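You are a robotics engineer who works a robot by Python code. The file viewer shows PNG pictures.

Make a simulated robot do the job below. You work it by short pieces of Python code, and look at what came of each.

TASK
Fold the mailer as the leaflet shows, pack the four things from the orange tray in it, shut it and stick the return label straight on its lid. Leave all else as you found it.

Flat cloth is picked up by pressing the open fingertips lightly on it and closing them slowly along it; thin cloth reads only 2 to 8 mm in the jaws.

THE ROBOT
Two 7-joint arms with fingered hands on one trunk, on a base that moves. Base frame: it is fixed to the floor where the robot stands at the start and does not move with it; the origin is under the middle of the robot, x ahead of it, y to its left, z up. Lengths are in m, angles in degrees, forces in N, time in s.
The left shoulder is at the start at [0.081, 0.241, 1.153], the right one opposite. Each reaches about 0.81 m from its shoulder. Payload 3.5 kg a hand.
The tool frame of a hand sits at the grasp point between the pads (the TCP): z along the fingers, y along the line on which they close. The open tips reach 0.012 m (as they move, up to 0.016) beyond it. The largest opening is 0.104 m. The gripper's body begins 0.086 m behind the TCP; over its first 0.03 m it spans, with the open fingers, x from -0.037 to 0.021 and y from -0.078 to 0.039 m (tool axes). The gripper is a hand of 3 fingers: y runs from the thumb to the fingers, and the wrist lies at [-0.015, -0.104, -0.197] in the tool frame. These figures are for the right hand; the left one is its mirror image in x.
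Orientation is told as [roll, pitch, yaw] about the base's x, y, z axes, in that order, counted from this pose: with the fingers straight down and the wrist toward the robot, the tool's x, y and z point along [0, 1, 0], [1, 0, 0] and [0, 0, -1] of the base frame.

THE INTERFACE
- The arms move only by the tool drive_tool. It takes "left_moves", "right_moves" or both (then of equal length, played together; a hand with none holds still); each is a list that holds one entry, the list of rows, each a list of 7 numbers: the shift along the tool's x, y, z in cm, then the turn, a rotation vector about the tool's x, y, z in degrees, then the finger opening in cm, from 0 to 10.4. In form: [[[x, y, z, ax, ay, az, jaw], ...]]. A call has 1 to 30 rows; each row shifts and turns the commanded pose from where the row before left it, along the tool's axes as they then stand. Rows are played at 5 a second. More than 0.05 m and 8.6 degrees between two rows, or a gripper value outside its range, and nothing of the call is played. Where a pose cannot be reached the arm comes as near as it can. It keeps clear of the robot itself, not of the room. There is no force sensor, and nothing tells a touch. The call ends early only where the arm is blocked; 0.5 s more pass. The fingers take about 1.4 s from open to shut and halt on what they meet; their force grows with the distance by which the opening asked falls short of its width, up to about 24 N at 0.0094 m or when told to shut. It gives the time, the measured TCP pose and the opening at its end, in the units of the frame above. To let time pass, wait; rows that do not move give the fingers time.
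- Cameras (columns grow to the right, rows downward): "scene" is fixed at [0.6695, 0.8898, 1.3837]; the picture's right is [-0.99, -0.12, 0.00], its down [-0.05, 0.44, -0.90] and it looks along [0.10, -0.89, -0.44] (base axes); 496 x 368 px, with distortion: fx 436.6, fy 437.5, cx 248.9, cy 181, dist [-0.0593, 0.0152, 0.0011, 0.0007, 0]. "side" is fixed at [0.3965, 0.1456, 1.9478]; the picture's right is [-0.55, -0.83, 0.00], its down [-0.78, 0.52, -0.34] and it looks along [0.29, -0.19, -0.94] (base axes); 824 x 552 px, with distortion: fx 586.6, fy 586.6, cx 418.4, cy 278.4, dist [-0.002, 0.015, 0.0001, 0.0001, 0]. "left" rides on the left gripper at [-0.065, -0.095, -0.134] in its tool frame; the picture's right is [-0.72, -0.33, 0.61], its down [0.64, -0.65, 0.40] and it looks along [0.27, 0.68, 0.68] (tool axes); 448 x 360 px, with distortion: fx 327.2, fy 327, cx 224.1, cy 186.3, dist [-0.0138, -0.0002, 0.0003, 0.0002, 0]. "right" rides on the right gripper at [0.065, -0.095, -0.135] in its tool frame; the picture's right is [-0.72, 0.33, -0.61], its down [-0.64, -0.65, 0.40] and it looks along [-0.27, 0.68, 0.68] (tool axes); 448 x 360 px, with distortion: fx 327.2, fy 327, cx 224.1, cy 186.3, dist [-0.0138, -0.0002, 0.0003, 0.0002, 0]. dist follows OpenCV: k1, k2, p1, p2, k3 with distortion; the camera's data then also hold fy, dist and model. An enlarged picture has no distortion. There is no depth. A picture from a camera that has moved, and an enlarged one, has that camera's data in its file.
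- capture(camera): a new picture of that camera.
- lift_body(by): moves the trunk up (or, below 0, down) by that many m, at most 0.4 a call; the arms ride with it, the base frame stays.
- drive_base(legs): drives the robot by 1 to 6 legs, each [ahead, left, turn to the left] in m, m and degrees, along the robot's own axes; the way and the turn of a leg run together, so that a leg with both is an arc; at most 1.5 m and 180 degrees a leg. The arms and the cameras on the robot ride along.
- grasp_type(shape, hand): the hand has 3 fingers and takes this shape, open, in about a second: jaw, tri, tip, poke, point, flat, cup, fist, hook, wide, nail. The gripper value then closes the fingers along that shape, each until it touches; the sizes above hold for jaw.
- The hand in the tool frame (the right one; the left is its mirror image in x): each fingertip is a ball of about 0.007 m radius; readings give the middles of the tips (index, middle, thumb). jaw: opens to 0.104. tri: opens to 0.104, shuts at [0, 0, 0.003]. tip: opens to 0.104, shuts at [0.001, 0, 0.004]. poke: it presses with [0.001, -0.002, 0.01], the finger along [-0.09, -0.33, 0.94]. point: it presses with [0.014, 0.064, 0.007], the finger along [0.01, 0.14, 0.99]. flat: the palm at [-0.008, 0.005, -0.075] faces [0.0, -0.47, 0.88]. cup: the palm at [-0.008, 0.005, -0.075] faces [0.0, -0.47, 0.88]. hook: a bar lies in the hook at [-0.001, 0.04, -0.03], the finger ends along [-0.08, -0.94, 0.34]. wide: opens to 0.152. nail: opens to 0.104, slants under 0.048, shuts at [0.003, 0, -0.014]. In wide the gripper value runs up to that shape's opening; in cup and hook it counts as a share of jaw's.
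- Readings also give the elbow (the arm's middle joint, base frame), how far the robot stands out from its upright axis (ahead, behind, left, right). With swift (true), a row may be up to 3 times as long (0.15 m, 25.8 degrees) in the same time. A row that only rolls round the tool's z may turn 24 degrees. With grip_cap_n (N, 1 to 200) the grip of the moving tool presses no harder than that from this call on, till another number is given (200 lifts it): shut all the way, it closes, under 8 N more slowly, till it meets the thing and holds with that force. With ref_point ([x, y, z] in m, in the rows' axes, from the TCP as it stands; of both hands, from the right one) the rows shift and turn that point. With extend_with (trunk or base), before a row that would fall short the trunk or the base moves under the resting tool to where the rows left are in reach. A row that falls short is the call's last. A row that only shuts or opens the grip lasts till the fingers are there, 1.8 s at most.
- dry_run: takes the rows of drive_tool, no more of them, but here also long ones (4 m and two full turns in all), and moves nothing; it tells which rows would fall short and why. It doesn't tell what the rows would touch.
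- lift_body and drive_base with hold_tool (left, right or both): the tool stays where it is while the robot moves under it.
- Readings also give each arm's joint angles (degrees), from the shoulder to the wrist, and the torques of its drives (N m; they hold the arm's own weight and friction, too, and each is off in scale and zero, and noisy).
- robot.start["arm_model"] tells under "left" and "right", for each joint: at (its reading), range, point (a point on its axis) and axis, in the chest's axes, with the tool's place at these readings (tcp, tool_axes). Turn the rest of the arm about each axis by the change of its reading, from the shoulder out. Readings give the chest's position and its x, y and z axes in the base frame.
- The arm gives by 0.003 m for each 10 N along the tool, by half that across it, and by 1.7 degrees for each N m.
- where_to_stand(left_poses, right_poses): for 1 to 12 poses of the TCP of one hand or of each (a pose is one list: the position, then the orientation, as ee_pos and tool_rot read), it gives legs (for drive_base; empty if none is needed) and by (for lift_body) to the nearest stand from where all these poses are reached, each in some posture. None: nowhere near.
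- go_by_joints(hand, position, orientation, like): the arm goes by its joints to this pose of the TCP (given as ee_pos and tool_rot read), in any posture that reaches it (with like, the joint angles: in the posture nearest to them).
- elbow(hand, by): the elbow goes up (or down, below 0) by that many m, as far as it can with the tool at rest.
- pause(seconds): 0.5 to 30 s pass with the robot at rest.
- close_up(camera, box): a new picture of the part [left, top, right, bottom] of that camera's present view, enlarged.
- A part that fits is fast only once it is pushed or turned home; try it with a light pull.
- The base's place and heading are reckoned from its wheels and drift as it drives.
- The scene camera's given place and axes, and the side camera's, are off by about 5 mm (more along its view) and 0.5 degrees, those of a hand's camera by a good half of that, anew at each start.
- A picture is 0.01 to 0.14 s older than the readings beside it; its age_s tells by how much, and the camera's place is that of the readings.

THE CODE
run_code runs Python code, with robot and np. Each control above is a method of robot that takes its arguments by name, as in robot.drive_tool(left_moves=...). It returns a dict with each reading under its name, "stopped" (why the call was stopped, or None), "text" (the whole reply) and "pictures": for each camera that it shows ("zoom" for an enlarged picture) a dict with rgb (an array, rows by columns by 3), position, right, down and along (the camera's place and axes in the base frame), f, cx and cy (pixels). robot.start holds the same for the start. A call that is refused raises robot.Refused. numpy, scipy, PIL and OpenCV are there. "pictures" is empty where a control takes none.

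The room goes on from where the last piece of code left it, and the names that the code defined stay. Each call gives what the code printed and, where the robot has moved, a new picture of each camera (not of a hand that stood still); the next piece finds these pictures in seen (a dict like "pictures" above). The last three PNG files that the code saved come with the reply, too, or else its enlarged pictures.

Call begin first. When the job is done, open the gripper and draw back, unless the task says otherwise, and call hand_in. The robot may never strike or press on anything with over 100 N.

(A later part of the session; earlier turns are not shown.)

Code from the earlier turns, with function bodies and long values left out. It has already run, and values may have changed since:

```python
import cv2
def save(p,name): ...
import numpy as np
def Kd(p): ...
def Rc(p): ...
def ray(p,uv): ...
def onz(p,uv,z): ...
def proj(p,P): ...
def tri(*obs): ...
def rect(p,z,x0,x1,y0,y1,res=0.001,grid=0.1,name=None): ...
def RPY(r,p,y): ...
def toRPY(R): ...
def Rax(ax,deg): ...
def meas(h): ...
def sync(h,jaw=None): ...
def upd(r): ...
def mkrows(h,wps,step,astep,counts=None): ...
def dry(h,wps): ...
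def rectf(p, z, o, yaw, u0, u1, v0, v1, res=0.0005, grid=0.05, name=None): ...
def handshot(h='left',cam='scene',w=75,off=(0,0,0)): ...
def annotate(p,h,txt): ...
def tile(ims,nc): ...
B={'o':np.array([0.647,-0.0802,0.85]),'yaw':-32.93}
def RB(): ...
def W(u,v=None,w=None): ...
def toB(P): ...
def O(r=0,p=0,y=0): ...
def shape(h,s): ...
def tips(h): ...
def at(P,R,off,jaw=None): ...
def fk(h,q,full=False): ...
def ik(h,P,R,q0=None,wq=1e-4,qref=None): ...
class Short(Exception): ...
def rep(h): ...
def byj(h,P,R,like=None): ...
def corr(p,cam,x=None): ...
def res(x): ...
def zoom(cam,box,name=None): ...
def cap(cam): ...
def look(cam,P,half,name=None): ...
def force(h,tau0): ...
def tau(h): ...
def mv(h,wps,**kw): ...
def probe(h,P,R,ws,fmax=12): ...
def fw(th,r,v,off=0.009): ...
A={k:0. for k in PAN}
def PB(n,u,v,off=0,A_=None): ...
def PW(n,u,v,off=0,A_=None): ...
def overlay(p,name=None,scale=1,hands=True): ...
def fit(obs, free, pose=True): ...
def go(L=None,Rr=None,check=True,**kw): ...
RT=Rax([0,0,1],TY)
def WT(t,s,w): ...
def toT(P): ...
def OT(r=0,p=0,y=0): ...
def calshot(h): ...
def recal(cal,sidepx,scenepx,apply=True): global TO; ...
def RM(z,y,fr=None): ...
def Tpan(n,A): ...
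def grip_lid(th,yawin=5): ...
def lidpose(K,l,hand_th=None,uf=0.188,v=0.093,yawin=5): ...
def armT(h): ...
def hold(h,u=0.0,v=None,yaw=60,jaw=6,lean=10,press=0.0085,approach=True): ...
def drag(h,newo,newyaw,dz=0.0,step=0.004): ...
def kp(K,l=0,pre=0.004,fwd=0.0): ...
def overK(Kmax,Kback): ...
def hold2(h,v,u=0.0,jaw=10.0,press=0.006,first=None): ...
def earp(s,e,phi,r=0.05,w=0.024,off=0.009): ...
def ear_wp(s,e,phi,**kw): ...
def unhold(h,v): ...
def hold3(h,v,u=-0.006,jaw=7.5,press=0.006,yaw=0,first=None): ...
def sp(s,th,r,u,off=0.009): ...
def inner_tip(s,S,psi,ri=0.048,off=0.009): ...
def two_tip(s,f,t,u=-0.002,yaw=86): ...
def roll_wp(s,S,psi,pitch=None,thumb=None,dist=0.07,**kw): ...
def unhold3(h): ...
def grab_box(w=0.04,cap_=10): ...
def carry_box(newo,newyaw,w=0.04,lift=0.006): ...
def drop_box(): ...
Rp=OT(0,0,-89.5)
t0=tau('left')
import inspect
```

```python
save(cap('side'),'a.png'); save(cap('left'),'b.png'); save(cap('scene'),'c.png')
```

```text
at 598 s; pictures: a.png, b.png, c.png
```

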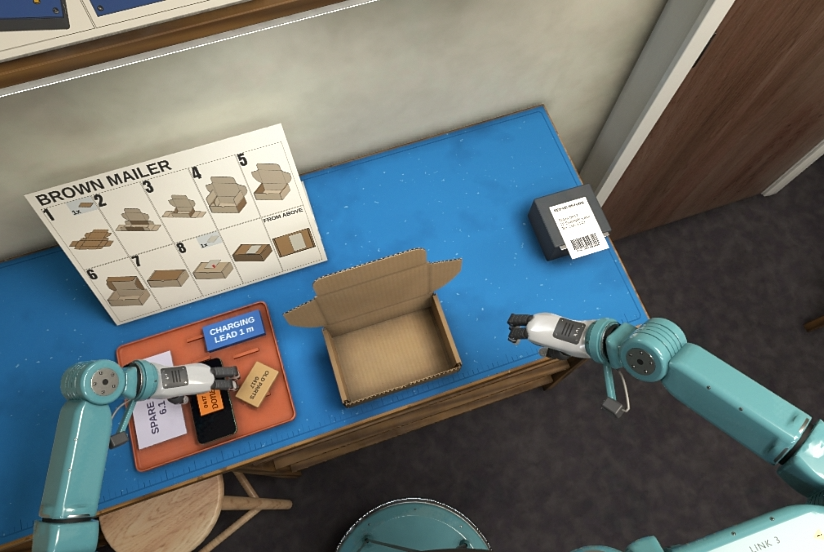

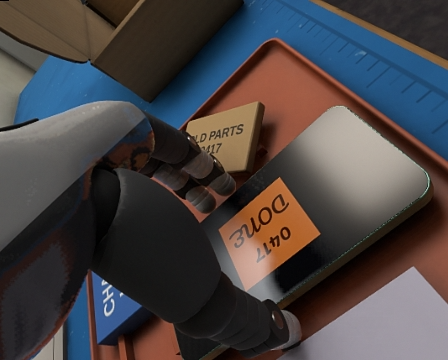

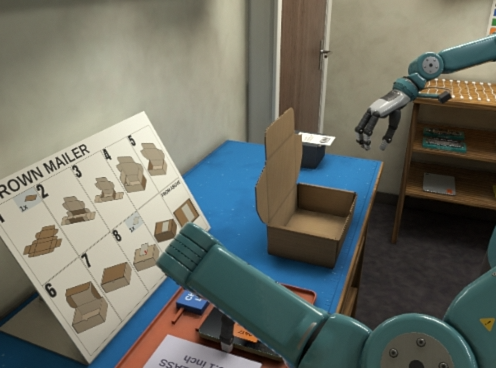

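```python
R=OT(0,0,-89.5)
mv('left',[(WT(0.128,0.8275,0.018),R,7.6)])
mv('left',[(None,None,5.5)],grip_cap_n=16)
upd(robot.pause(seconds=0.5)); rep('left'); print(toT(tips('left')).round(4))
mv('left',[(WT(0.128,0.8275,0.035),R,5.5)],step=0.006)
print(toT(tips('left')).round(4))
look('scene',WT(0.11,0.83,0.03),0.1,'a.png')
```

```text
left B [0.0365 0.3371 0.0182] rpyB [  0.   -0.2 -89.4] gap 0.0784 errB mm [-1.5 -0.4  0.2] deg 0.2 q [ 54  37 -43  72  88 -81 -71]
left B [0.0365 0.3372 0.0178] rpyB [  0.   -0.2 -89.4] gap 0.0653 errB mm [-1.5 -0.3 -0.2] deg 0.2 q [ 53  37 -43  72  88 -81 -71]
left B [0.0366 0.3371 0.0178] rpyB [  0.   -0.2 -89.4] gap 0.065 errB mm [-1.4 -0.4 -0.2] deg 0.2 q [ 53  37 -43  72  88 -81 -71]
[[0.1206 0.7879 0.0142]
 [0.138  0.7889 0.014 ]
 [0.1258 0.8674 0.0144]]
left B [0.0369 0.3377 0.0368] rpyB [  0.   -0.1 -89.4] gap 0.065 errB mm [-1.1  0.2  1.8] deg 0.2 q [ 56  38 -45  74  90 -82 -69]
[[0.121  0.7886 0.0332]
 [0.1384 0.7896 0.033 ]
 [0.1262 0.868  0.0334]]
at 601 s; pictures: scene, left, side, a.png
```

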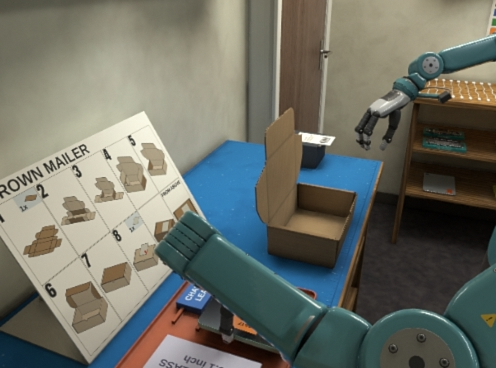

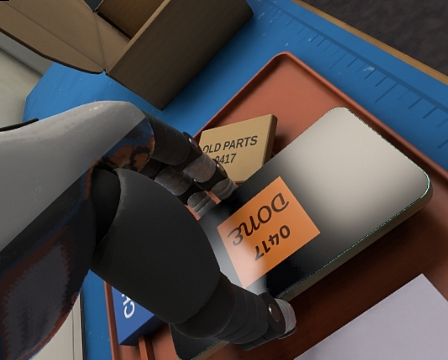

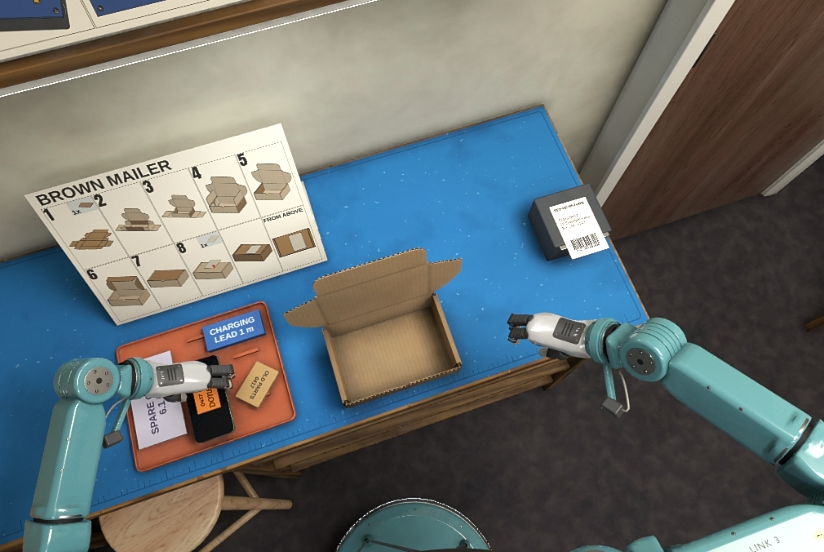

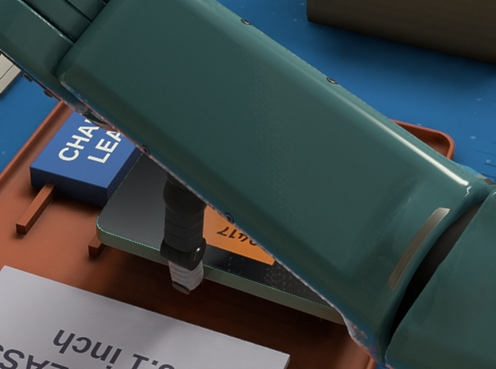

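```python
mv('left',[(WT(0.12,0.8275,0.12),OT(0,0,-89.5))],step=0.02,quiet=True)
mv('left',[(WT(0.07,0.74,0.13),OT(0,0,-45)),(WT(0.06,0.62,0.13),OT(0,0,0)),(W(-0.012,0.017,0.12),O(0,0,0.5))],step=0.02,astep=5)
p=look('side',W(0,0,0.06),0.16,'a.png')
```

```text
left B [-0.0146  0.0172  0.1206] rpyB [-0.1  0.   0.3] gap 0.0649 errB mm [-2.6  0.2  0.6] deg 0.2 q [  75   -3  -78   93   31 -102   84]
at 608 s; pictures: scene, left, side, a.png
```

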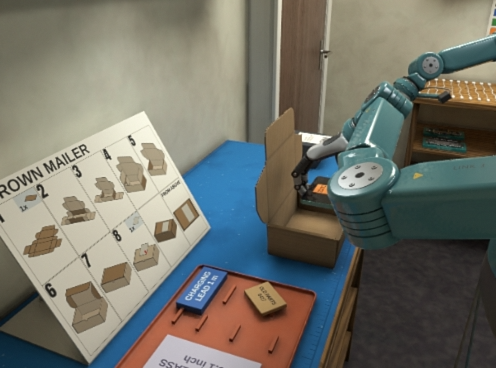

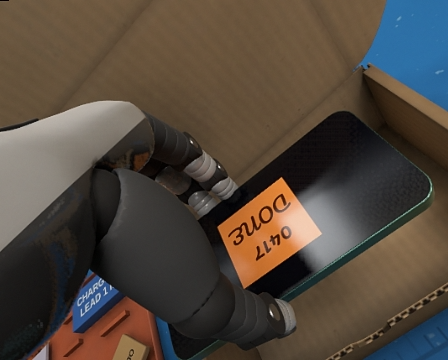

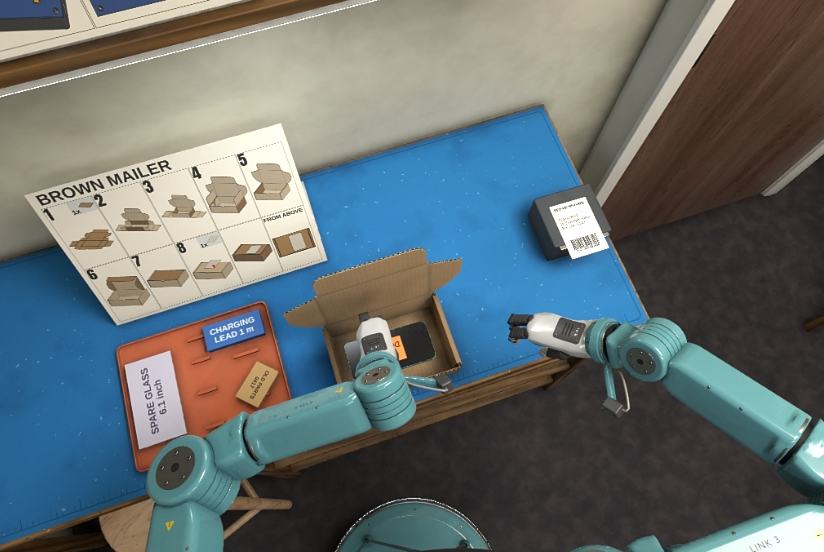

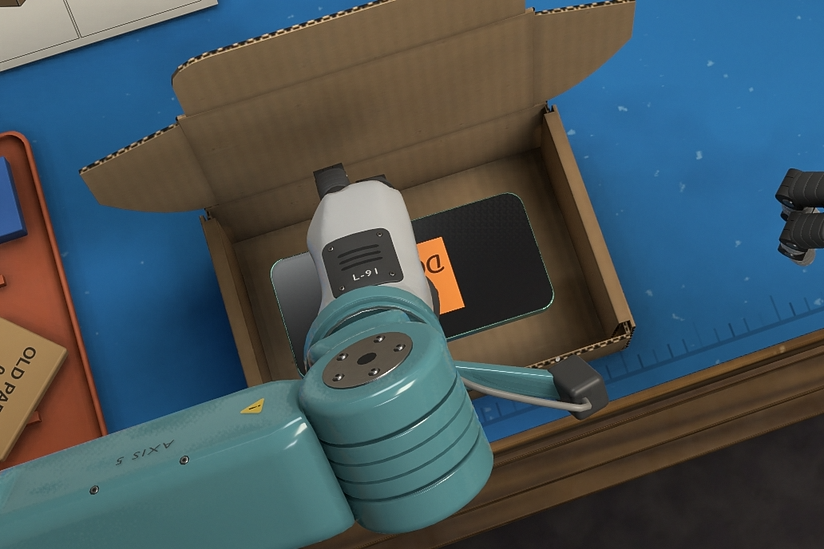

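```python
z=0.854+0.1185
for px in [(268,262),(520,189),(558,305)]: print(toB(onz(p,px,z)))
mv('left',[(W(0.002,0.017,0.07),O(0,0,0.3))],step=0.012,quiet=True)
mv('left',[(W(0.002,0.017,0.025),O(0,0,0.3))],step=0.01)
p=look('side',W(0,0,0.04),0.14,'a.png')
```

```text
[0.0179 0.0753 0.1185]
[ 0.0148 -0.0687  0.1185]
[-0.0537 -0.0679  0.1185]
left B [0.0003 0.0177 0.0256] rpyB [0. 0. 0.] gap 0.0649 errB mm [-1.7  0.7  0.6] deg 0.3 q [ 72  -3 -91  84  29 -86  89]
at 611 s; pictures: scene, left, side, a.png
```

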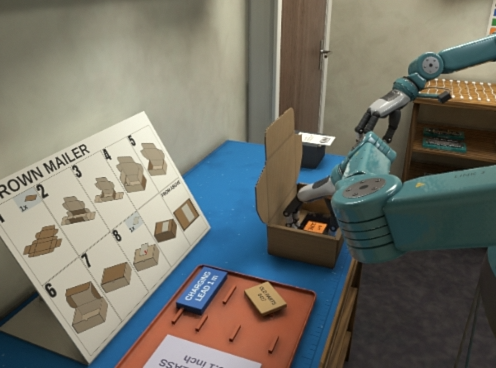

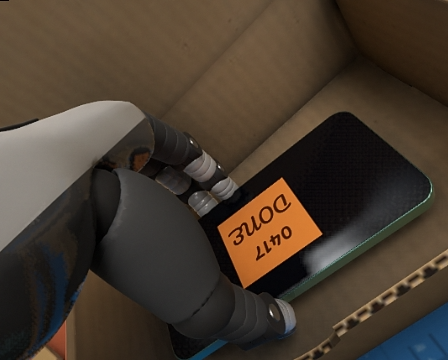

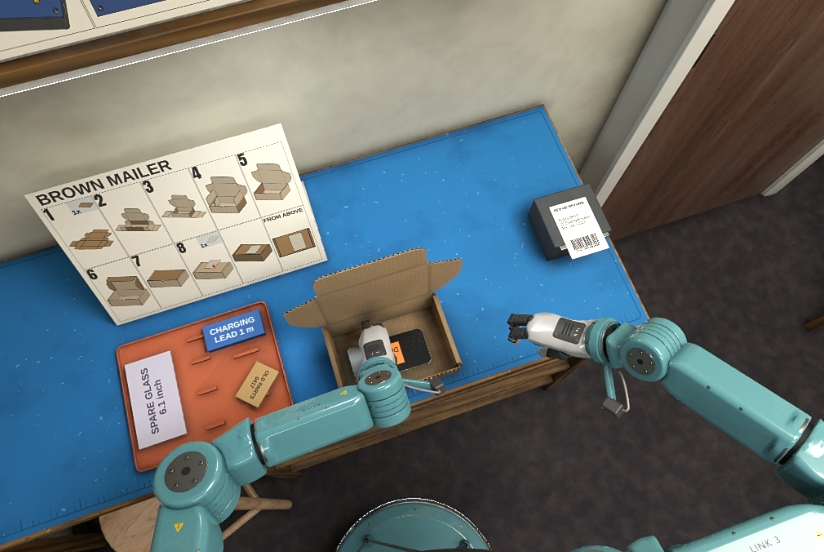

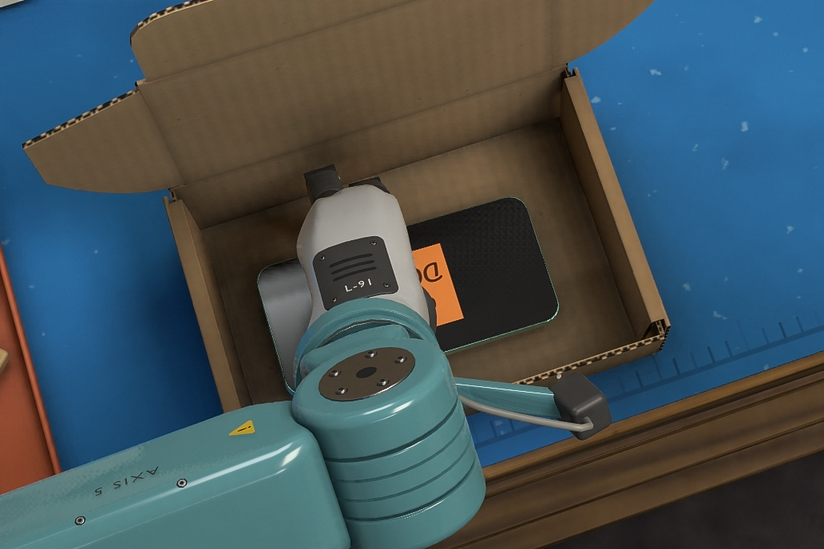

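```python
mv('left',[(W(0.005,0.015,0.0135),O(0,0,0.3))],step=0.005)
mv('left',[(None,None,7.7)])
mv('left',[(W(0.002,0.015,0.04),None,7.7),(W(-0.005,0.015,0.13),None,7.7)],step=0.015,quiet=True)
mv('left',[(WT(0.06,0.62,0.15),OT(0,0,0),6),(WT(0.06,0.76,0.15),OT(0,0,-45),5),(WT(0.04,0.80,0.15),OT(0,0,-60),5)],step=0.03)
p=look('side',WT(0.14,0.83,0.01),0.16,'a.png')
p2=look('scene',WT(0.14,0.9,0.01),0.1,'b.png')
```

```text
left B [0.004  0.0151 0.0128] rpyB [-0.1  0.   0. ] gap 0.0649 errB mm [-1.   0.1 -0.7] deg 0.3 q [ 72  -3 -92  81  29 -84  89]
left B [0.0038 0.0148 0.0129] rpyB [-0.1  0.   0. ] gap 0.0778 errB mm [-1.2 -0.2 -0.6] deg 0.3 q [ 72  -4 -92  81  29 -84  90]
left B [-0.0507  0.3103  0.1507] rpyB [  0.   -0.3 -60.2] gap 0.0497 errB mm [-0.7  0.3  0.7] deg 0.3 q [ 84  67 -80 121  90 -54  -8]
at 618 s; pictures: scene, left, side, a.png, b.png
```

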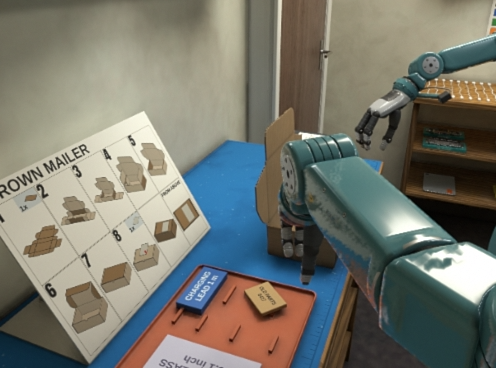

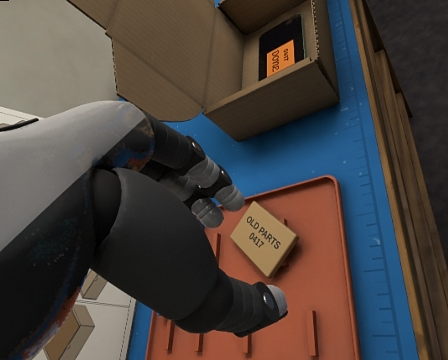

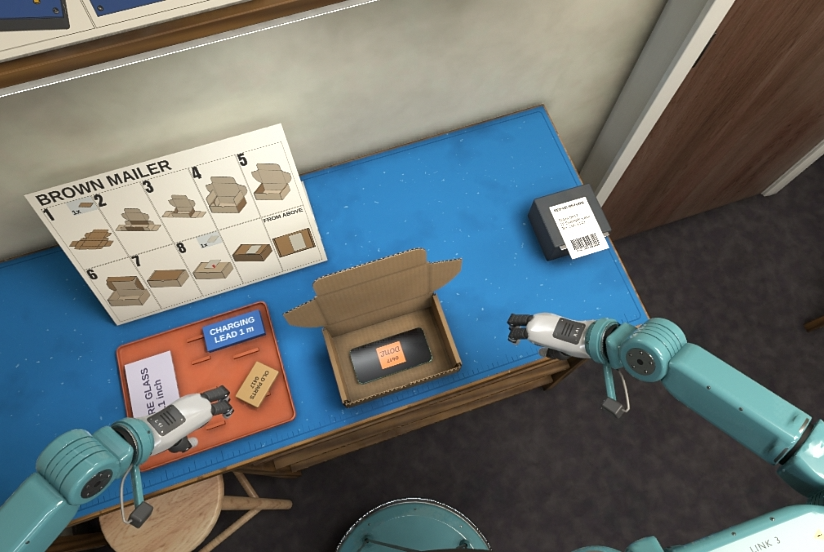

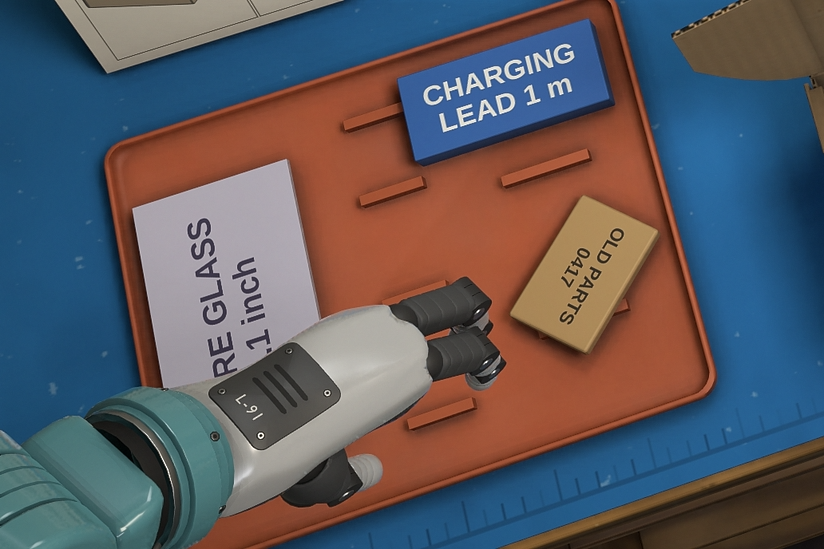

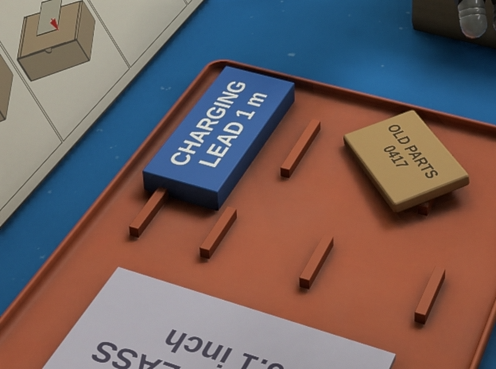

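```python
mv('left',[(WT(0.146,0.9235,0.12),OT(0,0,-90),10.0),(WT(0.146,0.9235,0.045),OT(0,0,-90),10.0)],step=0.025)
pl=cap('left')
p=look('side',WT(0.14,0.92,0.01),0.1,'a.png')
q=zoom('left',[224,180,448,360],'b.png')
print(toT(tips('left')).round(4))
```

```text
left B [0.0566 0.4321 0.0462] rpyB [ -0.2  -0.2 -90.1] gap 0.0969 errB mm [ 0.6 -1.4  1.2] deg 0.3 q [ 76  46 -78  55 118 -77 -90]
[[0.1392 0.8651 0.0434]
 [0.1578 0.8651 0.0433]
 [0.1471 0.9802 0.0444]]
at 621 s; pictures: scene, left, side, a.png, b.png
```

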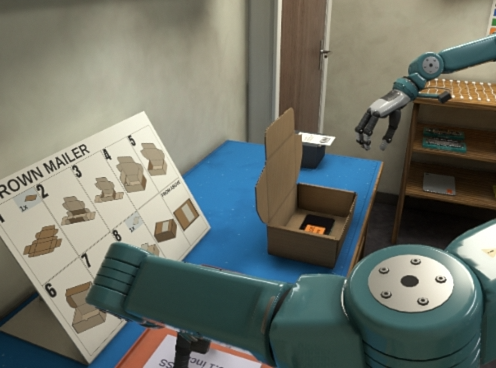

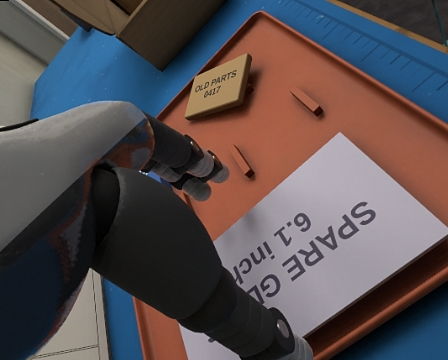

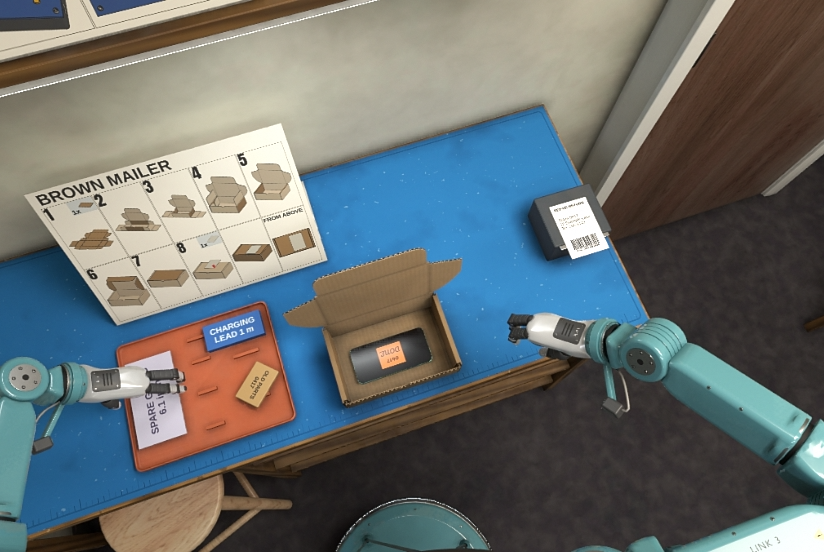

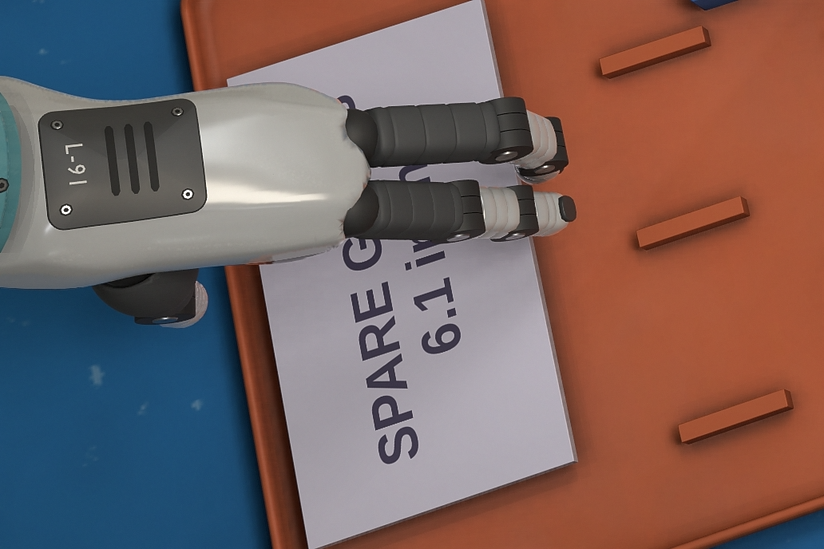

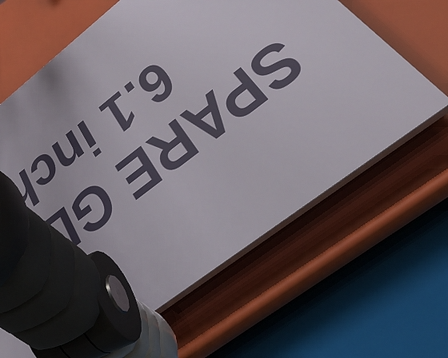

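```python
X,er=tri((pl,(339,132)),(p,(574,461))); print('glass FR',toT(X),er)
def lineT(o1,o2):
    # two pictures of a line along t: intersect in the s-w plane
    Ls=[]
    for pic,px in (o1,o2):
        o,d=ray(pic,px); o=toT(o); d=d[0]@RT; Ls.append((o[1:],d[1:]))
    a=np.linalg.solve(np.c_[Ls[0][1],-Ls[1][1]],Ls[1][0]-Ls[0][0]); return (Ls[0][0]+a[0]*Ls[0][1]).round(4)
print('glass left top edge',lineT((q,(300,207)),(p,(284,400))))
print('rim top',lineT((q,(350,240)),(p,(251,400))), lineT((q,(350,228)),(p,(257,400))))
print('glass right top edge',lineT((pl,(280,182)),(p,(559,380))))
ps=look('scene',WT(0.1,0.93,0.01),0.06,'c.png')
p3=look('side',WT(0.08,0.96,0.01),0.04,'a.png')
```

```text
glass FR [0.0634 0.8805 0.0117] [0.0022, 0.0022]
glass left top edge [0.9659 0.0089]
rim top [0.977  0.0064] [0.975  0.0068]
glass right top edge [0.8805 0.0103]
at 621 s; pictures: c.png, a.png
```

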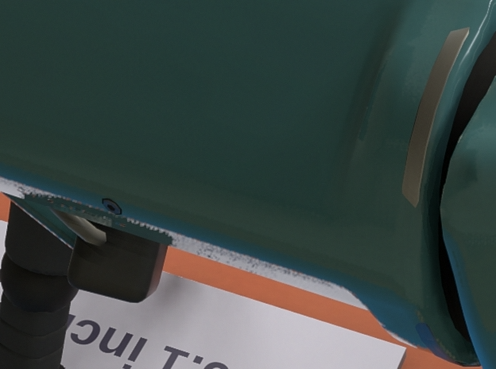

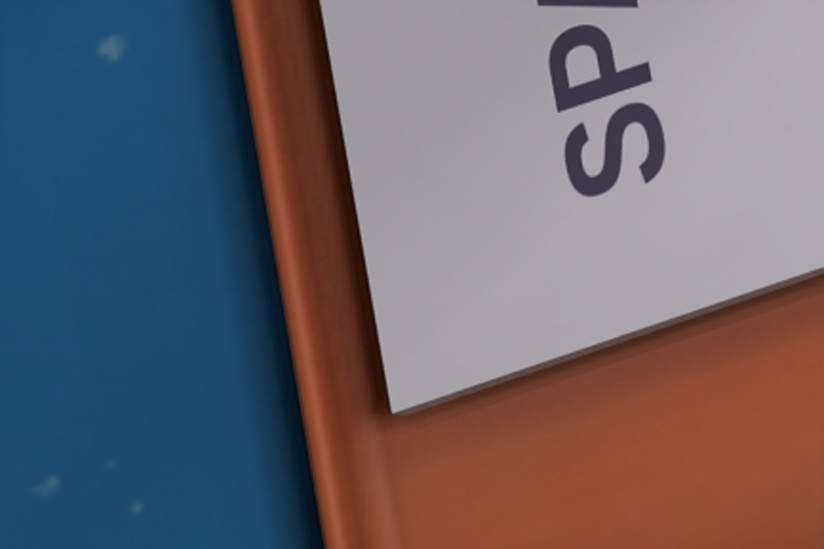

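```python
for px in [(637,238),(748,203),(601,66),(709,33)]: print(toT(onz(p,px,0.854+0.008)))
R=OT(0,0,-90)
mv('left',[(WT(0.147,0.924,0.03),R,9.8)],step=0.01,quiet=True)
upd(robot.pause(seconds=0.5)); t0=tau('left')
mv('left',[(WT(0.147,0.924,0.018),R,9.8)],step=0.004); print(toT(tips('left')).round(4),force('left',t0))
q=zoom('left',[224,180,448,360],'b.png')
mv('left',[(WT(0.147,0.913,0.0165),R,9.8),(WT(0.147,0.9075,0.014),R,9.8)],step=0.003); print(toT(tips('left')).round(4),force('left',t0))
p=look('side',WT(0.14,0.92,0.01),0.1,'a.png')
```

```text
[0.1304 0.849  0.008 ]
[0.1304 0.8122 0.008 ]
[0.1905 0.8497 0.008 ]
[0.1904 0.8134 0.008 ]
left B [0.0578 0.433  0.0183] rpyB [ -0.2  -0.2 -90.1] gap 0.0955 errB mm [ 0.8 -1.   0.3] deg 0.3 q [ 74  44 -78  51 118 -76 -93]
[[0.1434 0.8707 0.0129]
 [0.159  0.866  0.0154]
 [0.1482 0.9791 0.0163]] [-0.4  0.6  3.2]
left B [0.0565 0.4195 0.0143] rpyB [ -0.2  -0.2 -90.1] gap 0.0955 errB mm [-0.5  2.   0.3] deg 0.3 q [ 73  44 -77  54 117 -74 -91]
[[0.1421 0.8572 0.0089]
 [0.1575 0.8532 0.0103]
 [0.147  0.9656 0.0122]] [-0.2  0.4  0.3]
at 625 s; pictures: scene, left, side, b.png, a.png
```

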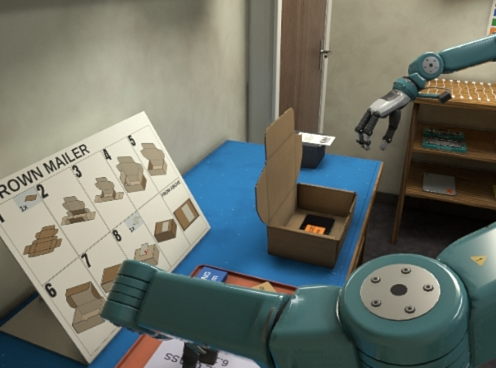

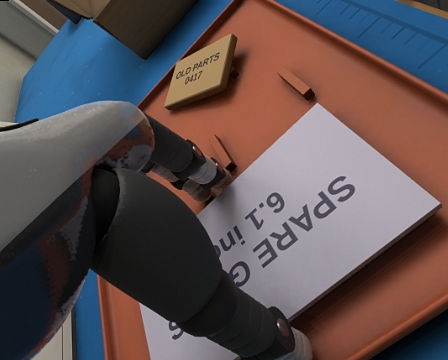

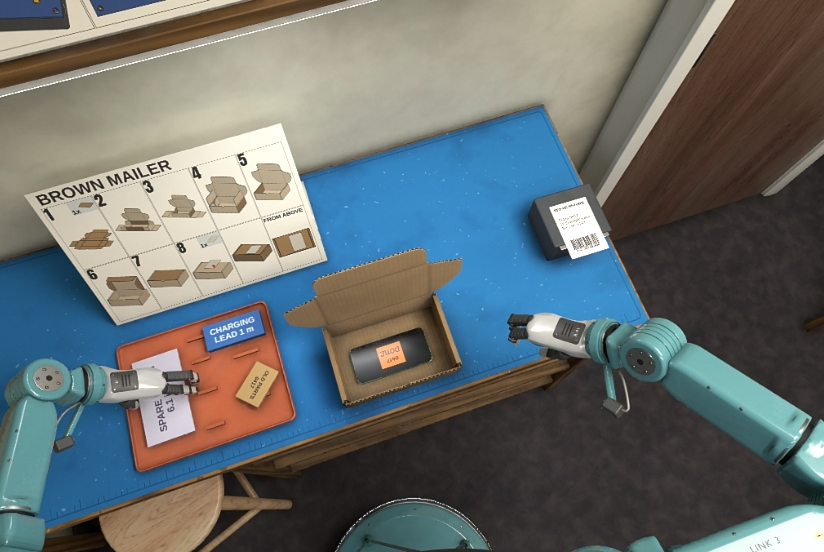

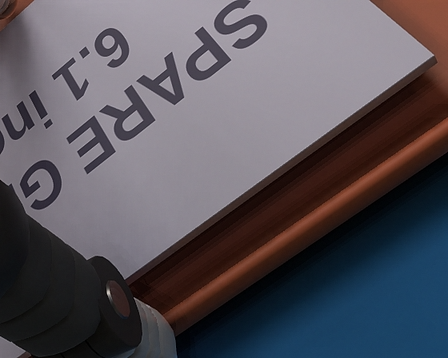

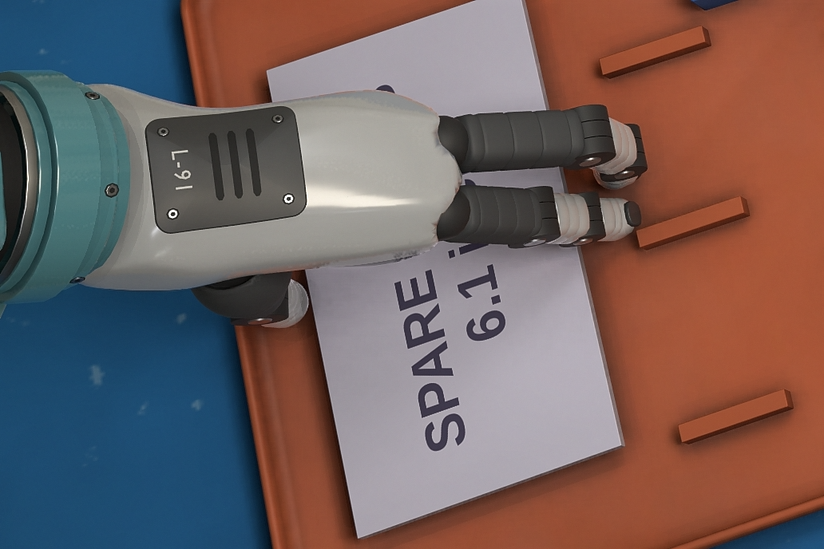

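```python
mv('left',[(WT(0.147,0.908,0.0135),R,9.0)],grip_cap_n=8,quiet=True)
mv('left',[(None,None,7.0)],grip_cap_n=8)
upd(robot.pause(seconds=0.5)); print(toT(tips('left')).round(4),force('left',t0))
mv('left',[(WT(0.147,0.908,0.03),R,7.0)],step=0.004); print(toT(tips('left')).round(4))
q=zoom('left',[112,120,410,360],'b.png')
```

```text
left B [0.0565 0.4193 0.0143] rpyB [ -0.2  -0.3 -90.1] gap 0.085 errB mm [-0.5  1.3  0.8] deg 0.4 q [ 73  44 -77  54 117 -74 -91]
[[0.1399 0.8607 0.0112]
 [0.157  0.8603 0.0099]
 [0.1468 0.9551 0.0116]] [ 0.  -0.1 -0.1]
left B [0.0554 0.4192 0.0305] rpyB [ -0.2  -0.2 -90.1] gap 0.0828 errB mm [-1.6  1.2  0.5] deg 0.3 q [ 74  45 -77  56 117 -75 -89]
[[0.1389 0.8605 0.0275]
 [0.156  0.8601 0.0262]
 [0.1458 0.9549 0.0279]]
at 629 s; pictures: scene, left, side, b.png
```

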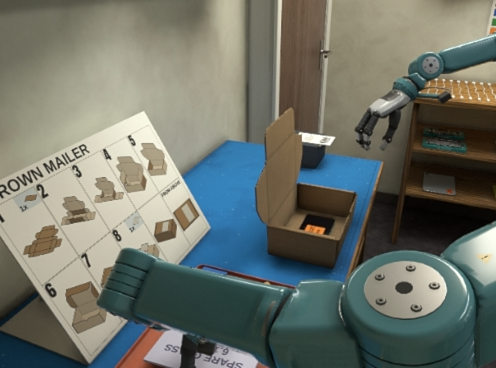

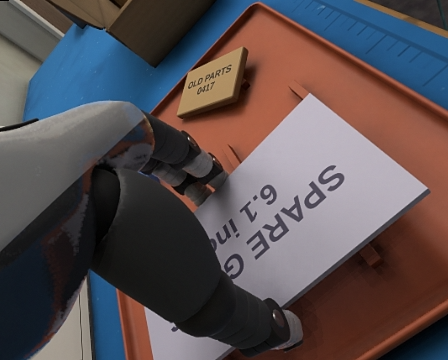

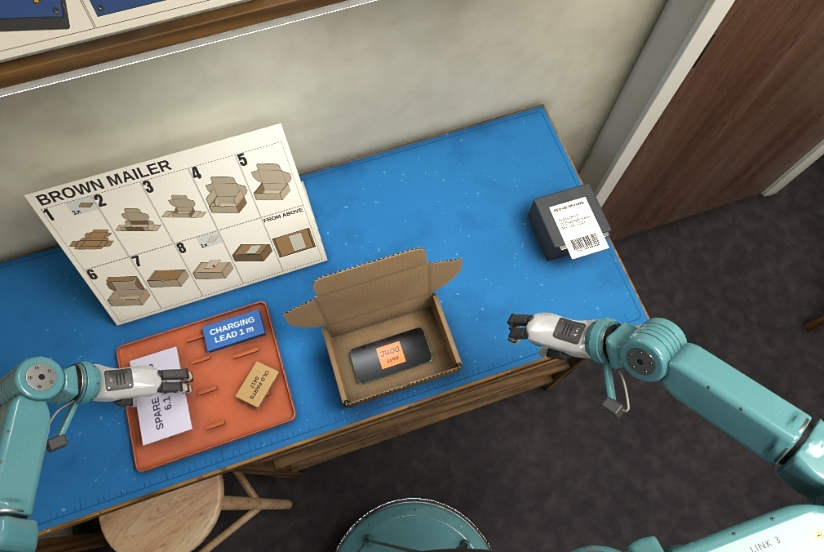

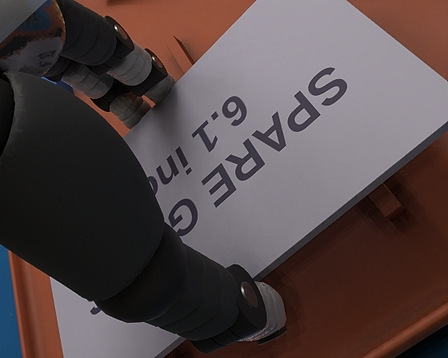

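```python
mv('left',[(WT(0.12,0.85,0.06),OT(0,0,-80)),(WT(0.075,0.76,0.10),OT(0,0,-35)),(WT(0.065,0.68,0.11),OT(0,0,0)),(WT(0.065,0.6,0.11),OT(0,0,0)),(W(-0.008,0.0,0.10),O(0,0,0))],step=0.015,astep=4)
p=look('side',W(0,0,0.06),0.14,'a.png')
```

```text
left B [-0.0088  0.0007  0.0987] rpyB [-0.2 -0.1 -0.4] gap 0.0805 errB mm [-0.8  0.7 -1.3] deg 0.4 q [ 81  -5 -88  88  37 -93  90]
at 638 s; pictures: scene, left, side, a.png
```

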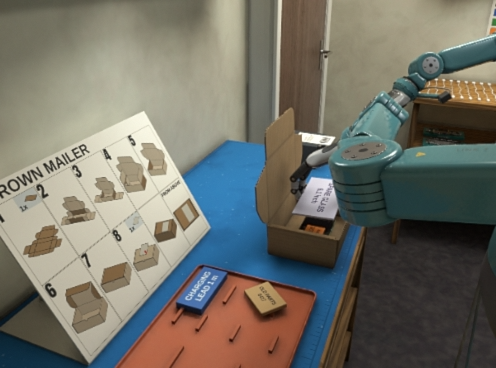

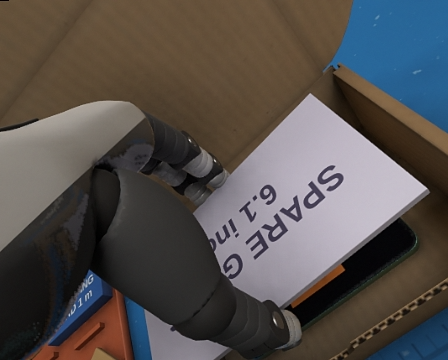

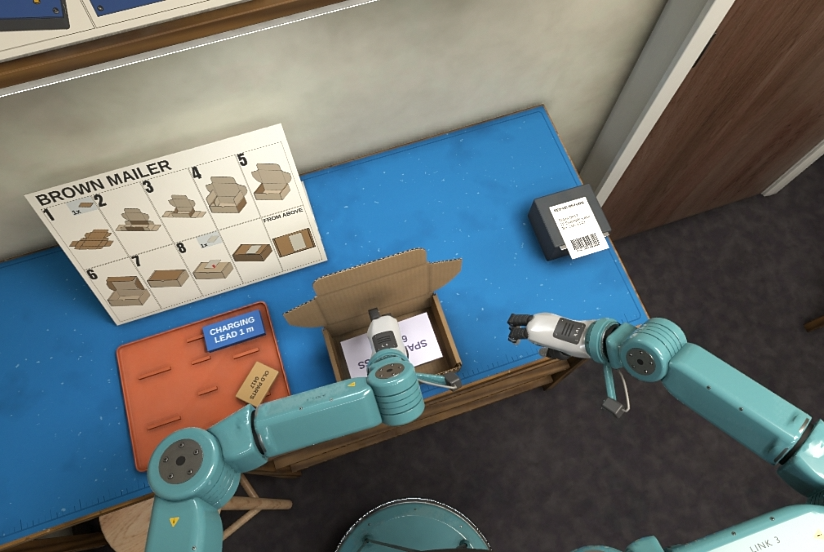

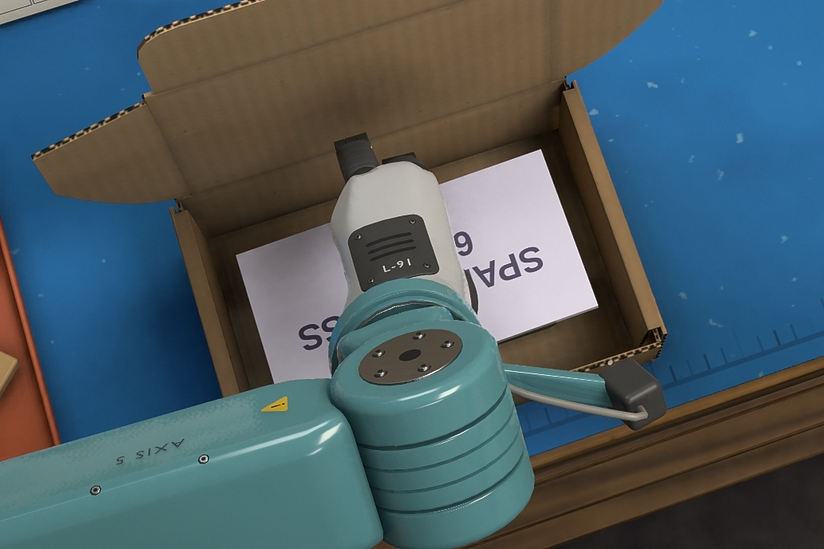

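```python
z=0.854+0.0965
for px in [(237,256),(541,150),(597,307)]: print(toB(onz(p,px,z)))
mv('left',[(W(-0.002,-0.002,0.06),O(0,0,0))],step=0.01,quiet=True)
mv('left',[(W(0.002,-0.002,0.03),O(0,0,0)),(W(0.003,-0.002,0.0175),O(0,0,0))],step=0.006)
p=look('side',W(0,0,0.04),0.14,'a.png'); ps=look('scene',W(0,0,0.06),0.1,'b.png')
```

```text
[0.0276 0.0805 0.0965]
[ 0.0331 -0.0782  0.0965]
[-0.0509 -0.079   0.0965]
left B [ 0.0019 -0.0013  0.0164] rpyB [-0.2 -0.1 -0.4] gap 0.0805 errB mm [-1.1  0.7 -1.1] deg 0.4 q [ 74  -7 -94  79  31 -83  90]
at 641 s; pictures: scene, left, side, a.png, b.png
```

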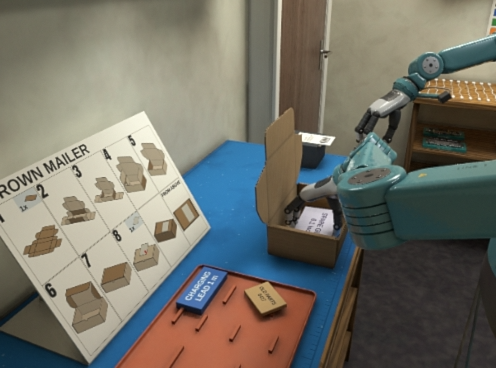

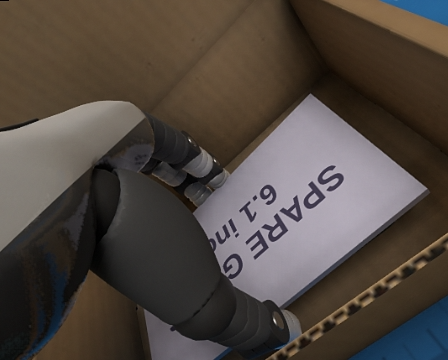

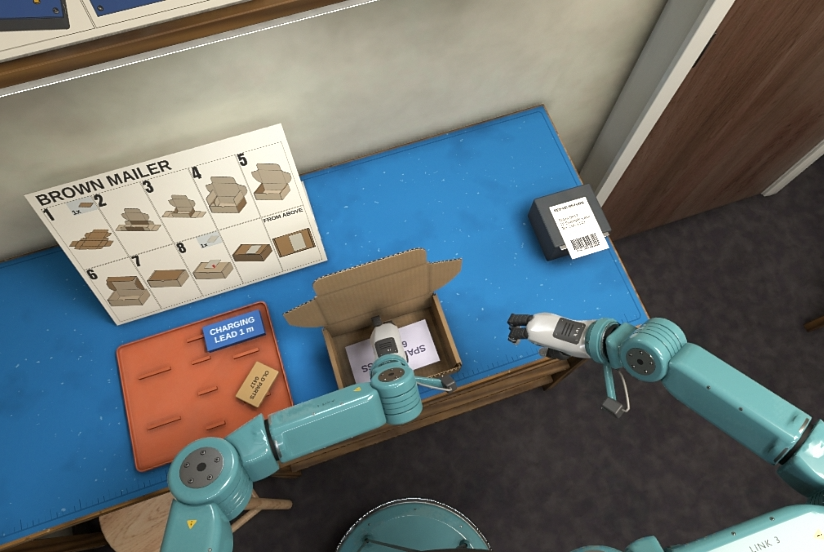

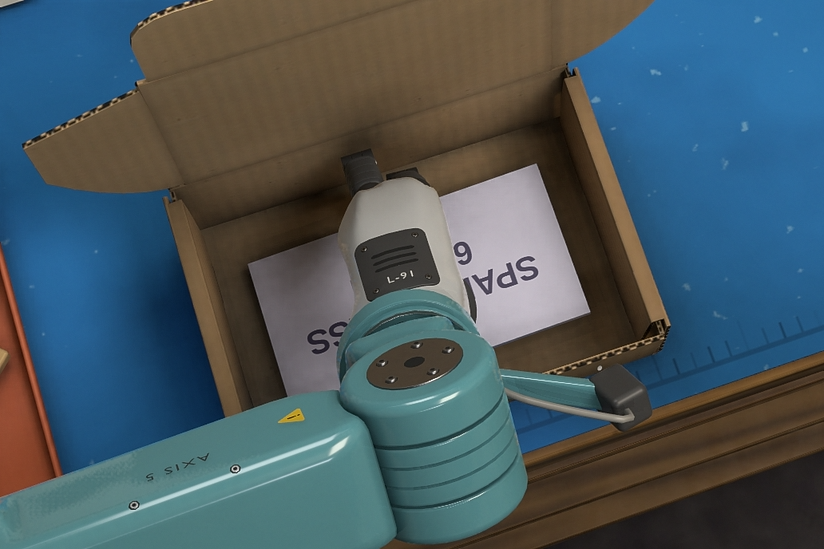

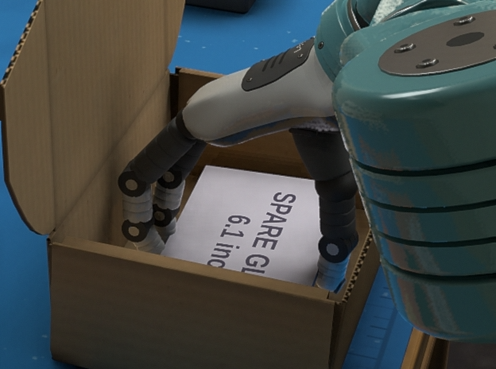

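```python
mv('left',[(W(0.005,-0.002,0.016),O(0,0,0))],step=0.006,quiet=True)
mv('left',[(W(0.004,-0.002,0.016),None,9.3)])
mv('left',[(W(0.001,-0.002,0.035),None,9.3),(W(-0.006,-0.002,0.07),None,8.0),(W(-0.012,0.0,0.13),None,7)],step=0.012,quiet=True)
mv('left',[(WT(0.06,0.62,0.14),OT(0,0,0),6.5),(WT(0.06,0.76,0.14),OT(0,0,-20),6.5)],step=0.03)
p=look('side',WT(0.16,0.75,0.01),0.12,'a.png')
p2=look('scene',WT(0.18,0.75,0.01),0.1,'b.png')
```

```text
left B [ 0.0027 -0.0004  0.0146] rpyB [-0.2 -0.1 -0.4] gap 0.0924 errB mm [-1.3  1.6 -1.4] deg 0.4 q [ 74  -6 -94  78  30 -83  90]
left B [-0.0308  0.2708  0.139 ] rpyB [ -0.1  -0.1 -20.4] gap 0.0668 errB mm [-0.8  0.8 -1. ] deg 0.4 q [ 86  55 -85 130  51 -70  60]
at 648 s; pictures: scene, left, side, a.png, b.png
```

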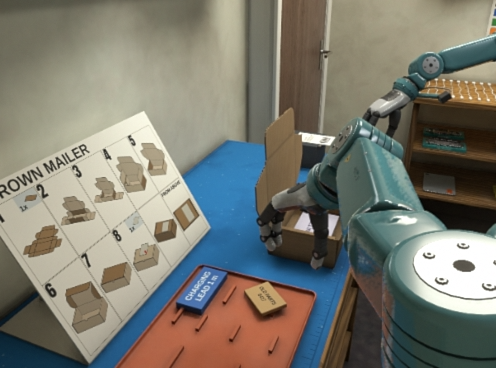

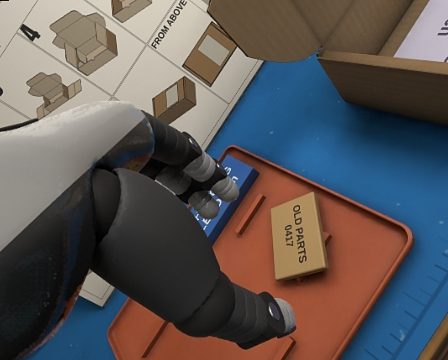

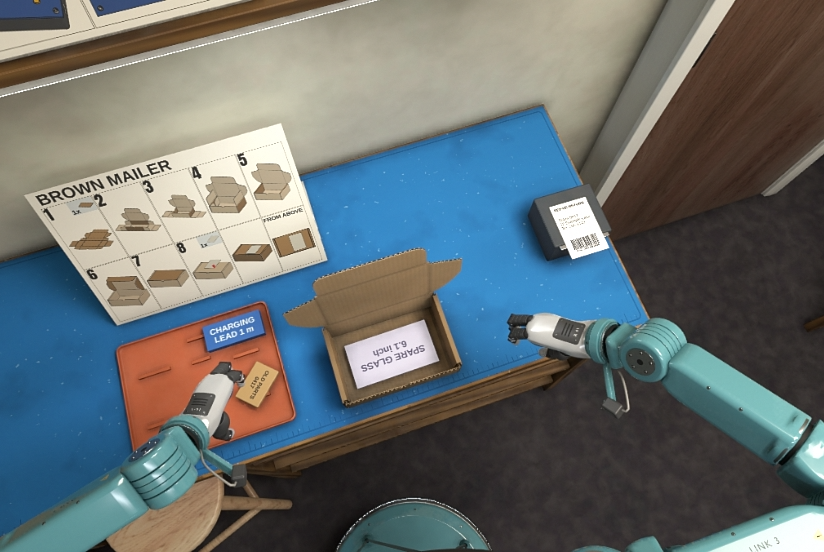

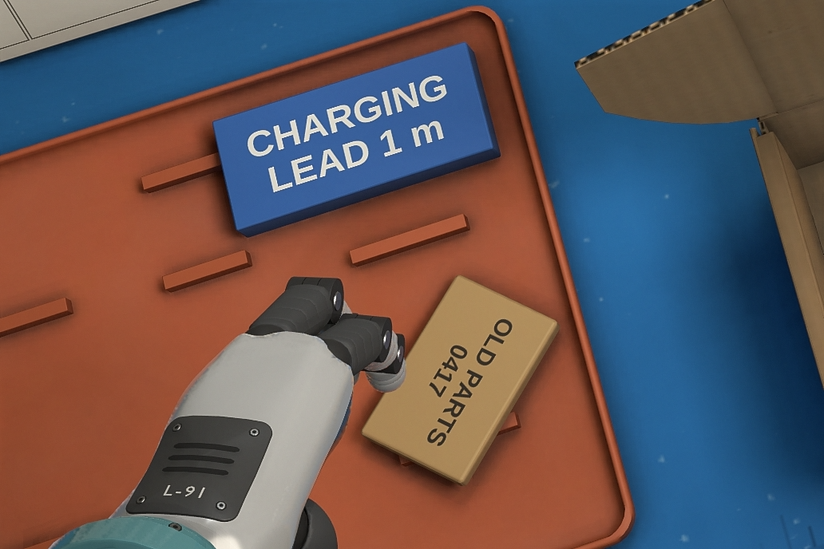

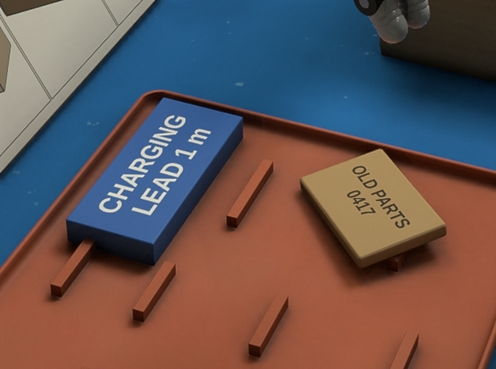

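```python
for n,a,b in [('lead BL',(214,121),(67,221)),('lead BR',(468,43),(163,98)),('lead FR',(493,143),(243,115)),('lead FL',(238,221),(154,244)),
              ('old B',(458,277),(301,178)),('old R',(556,321),(381,150)),('old F',(461,480),(445,226)),('old L',(363,432),(360,259))]:
    X,er=tri((p,a),(p2,b)); print(n,toT(X),er)
s0=robot.start['pictures']['side']['rgb'] if 'pictures' in robot.start else robot.start['side']['rgb']
save(cv2.resize(s0[280:490,100:330],None,fx=3,fy=3,interpolation=cv2.INTER_CUBIC),'a.png')
```

```text
lead BL [0.2517 0.8159 0.0136] [0.0012, 0.0012]
lead BR [0.2529 0.7067 0.0146] [0.0021, 0.0021]
lead FR [0.2044 0.7056 0.0166] [0.0006, 0.0006]
lead FL [0.2043 0.814  0.0139] [0.0004, 0.0004]
old B [0.1565 0.7338 0.0082] [0.0014, 0.0014]
old R [0.1244 0.6988 0.0112] [0.0006, 0.0006]
old F [0.072  0.7489 0.0161] [0.0004, 0.0004]
old L [0.1043 0.7833 0.0122] [0.0009, 0.0009]
at 648 s; pictures: a.png
```

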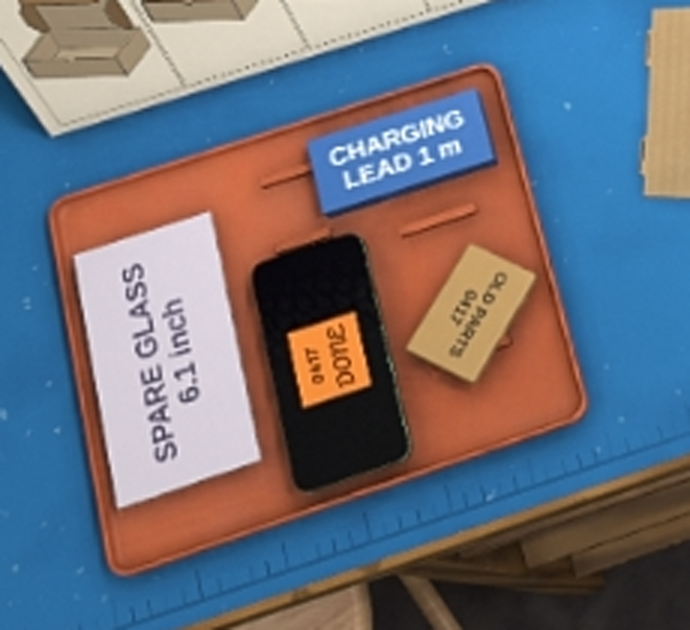

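```python
R=OT(0,0,0.3)
mv('left',[(WT(0.12,0.775,0.13),R,5.8),(WT(0.228,0.763,0.09),R,5.8),(WT(0.229,0.763,0.04),R,5.8)],step=0.02,quiet=True)
upd(robot.pause(seconds=0.5)); t0=tau('left')
mv('left',[(WT(0.229,0.763,0.0195),R,5.8)],step=0.005); print(toT(tips('left')).round(4),force('left',t0))
p2=look('scene',WT(0.22,0.76,0.02),0.07,'b.png')
```

```text
left B [0.1367 0.2731 0.0202] rpyB [-0.2  0.1  0.2] gap 0.0579 errB mm [-2.3  0.1  0.7] deg 0.2 q [ 76  31 -88  80  41 -58  63]
[[0.2629 0.7569 0.0161]
 [0.2632 0.774  0.0162]
 [0.1906 0.763  0.0178]] [-1.4  0.8  3.5]
at 653 s; pictures: scene, left, side, b.png
```

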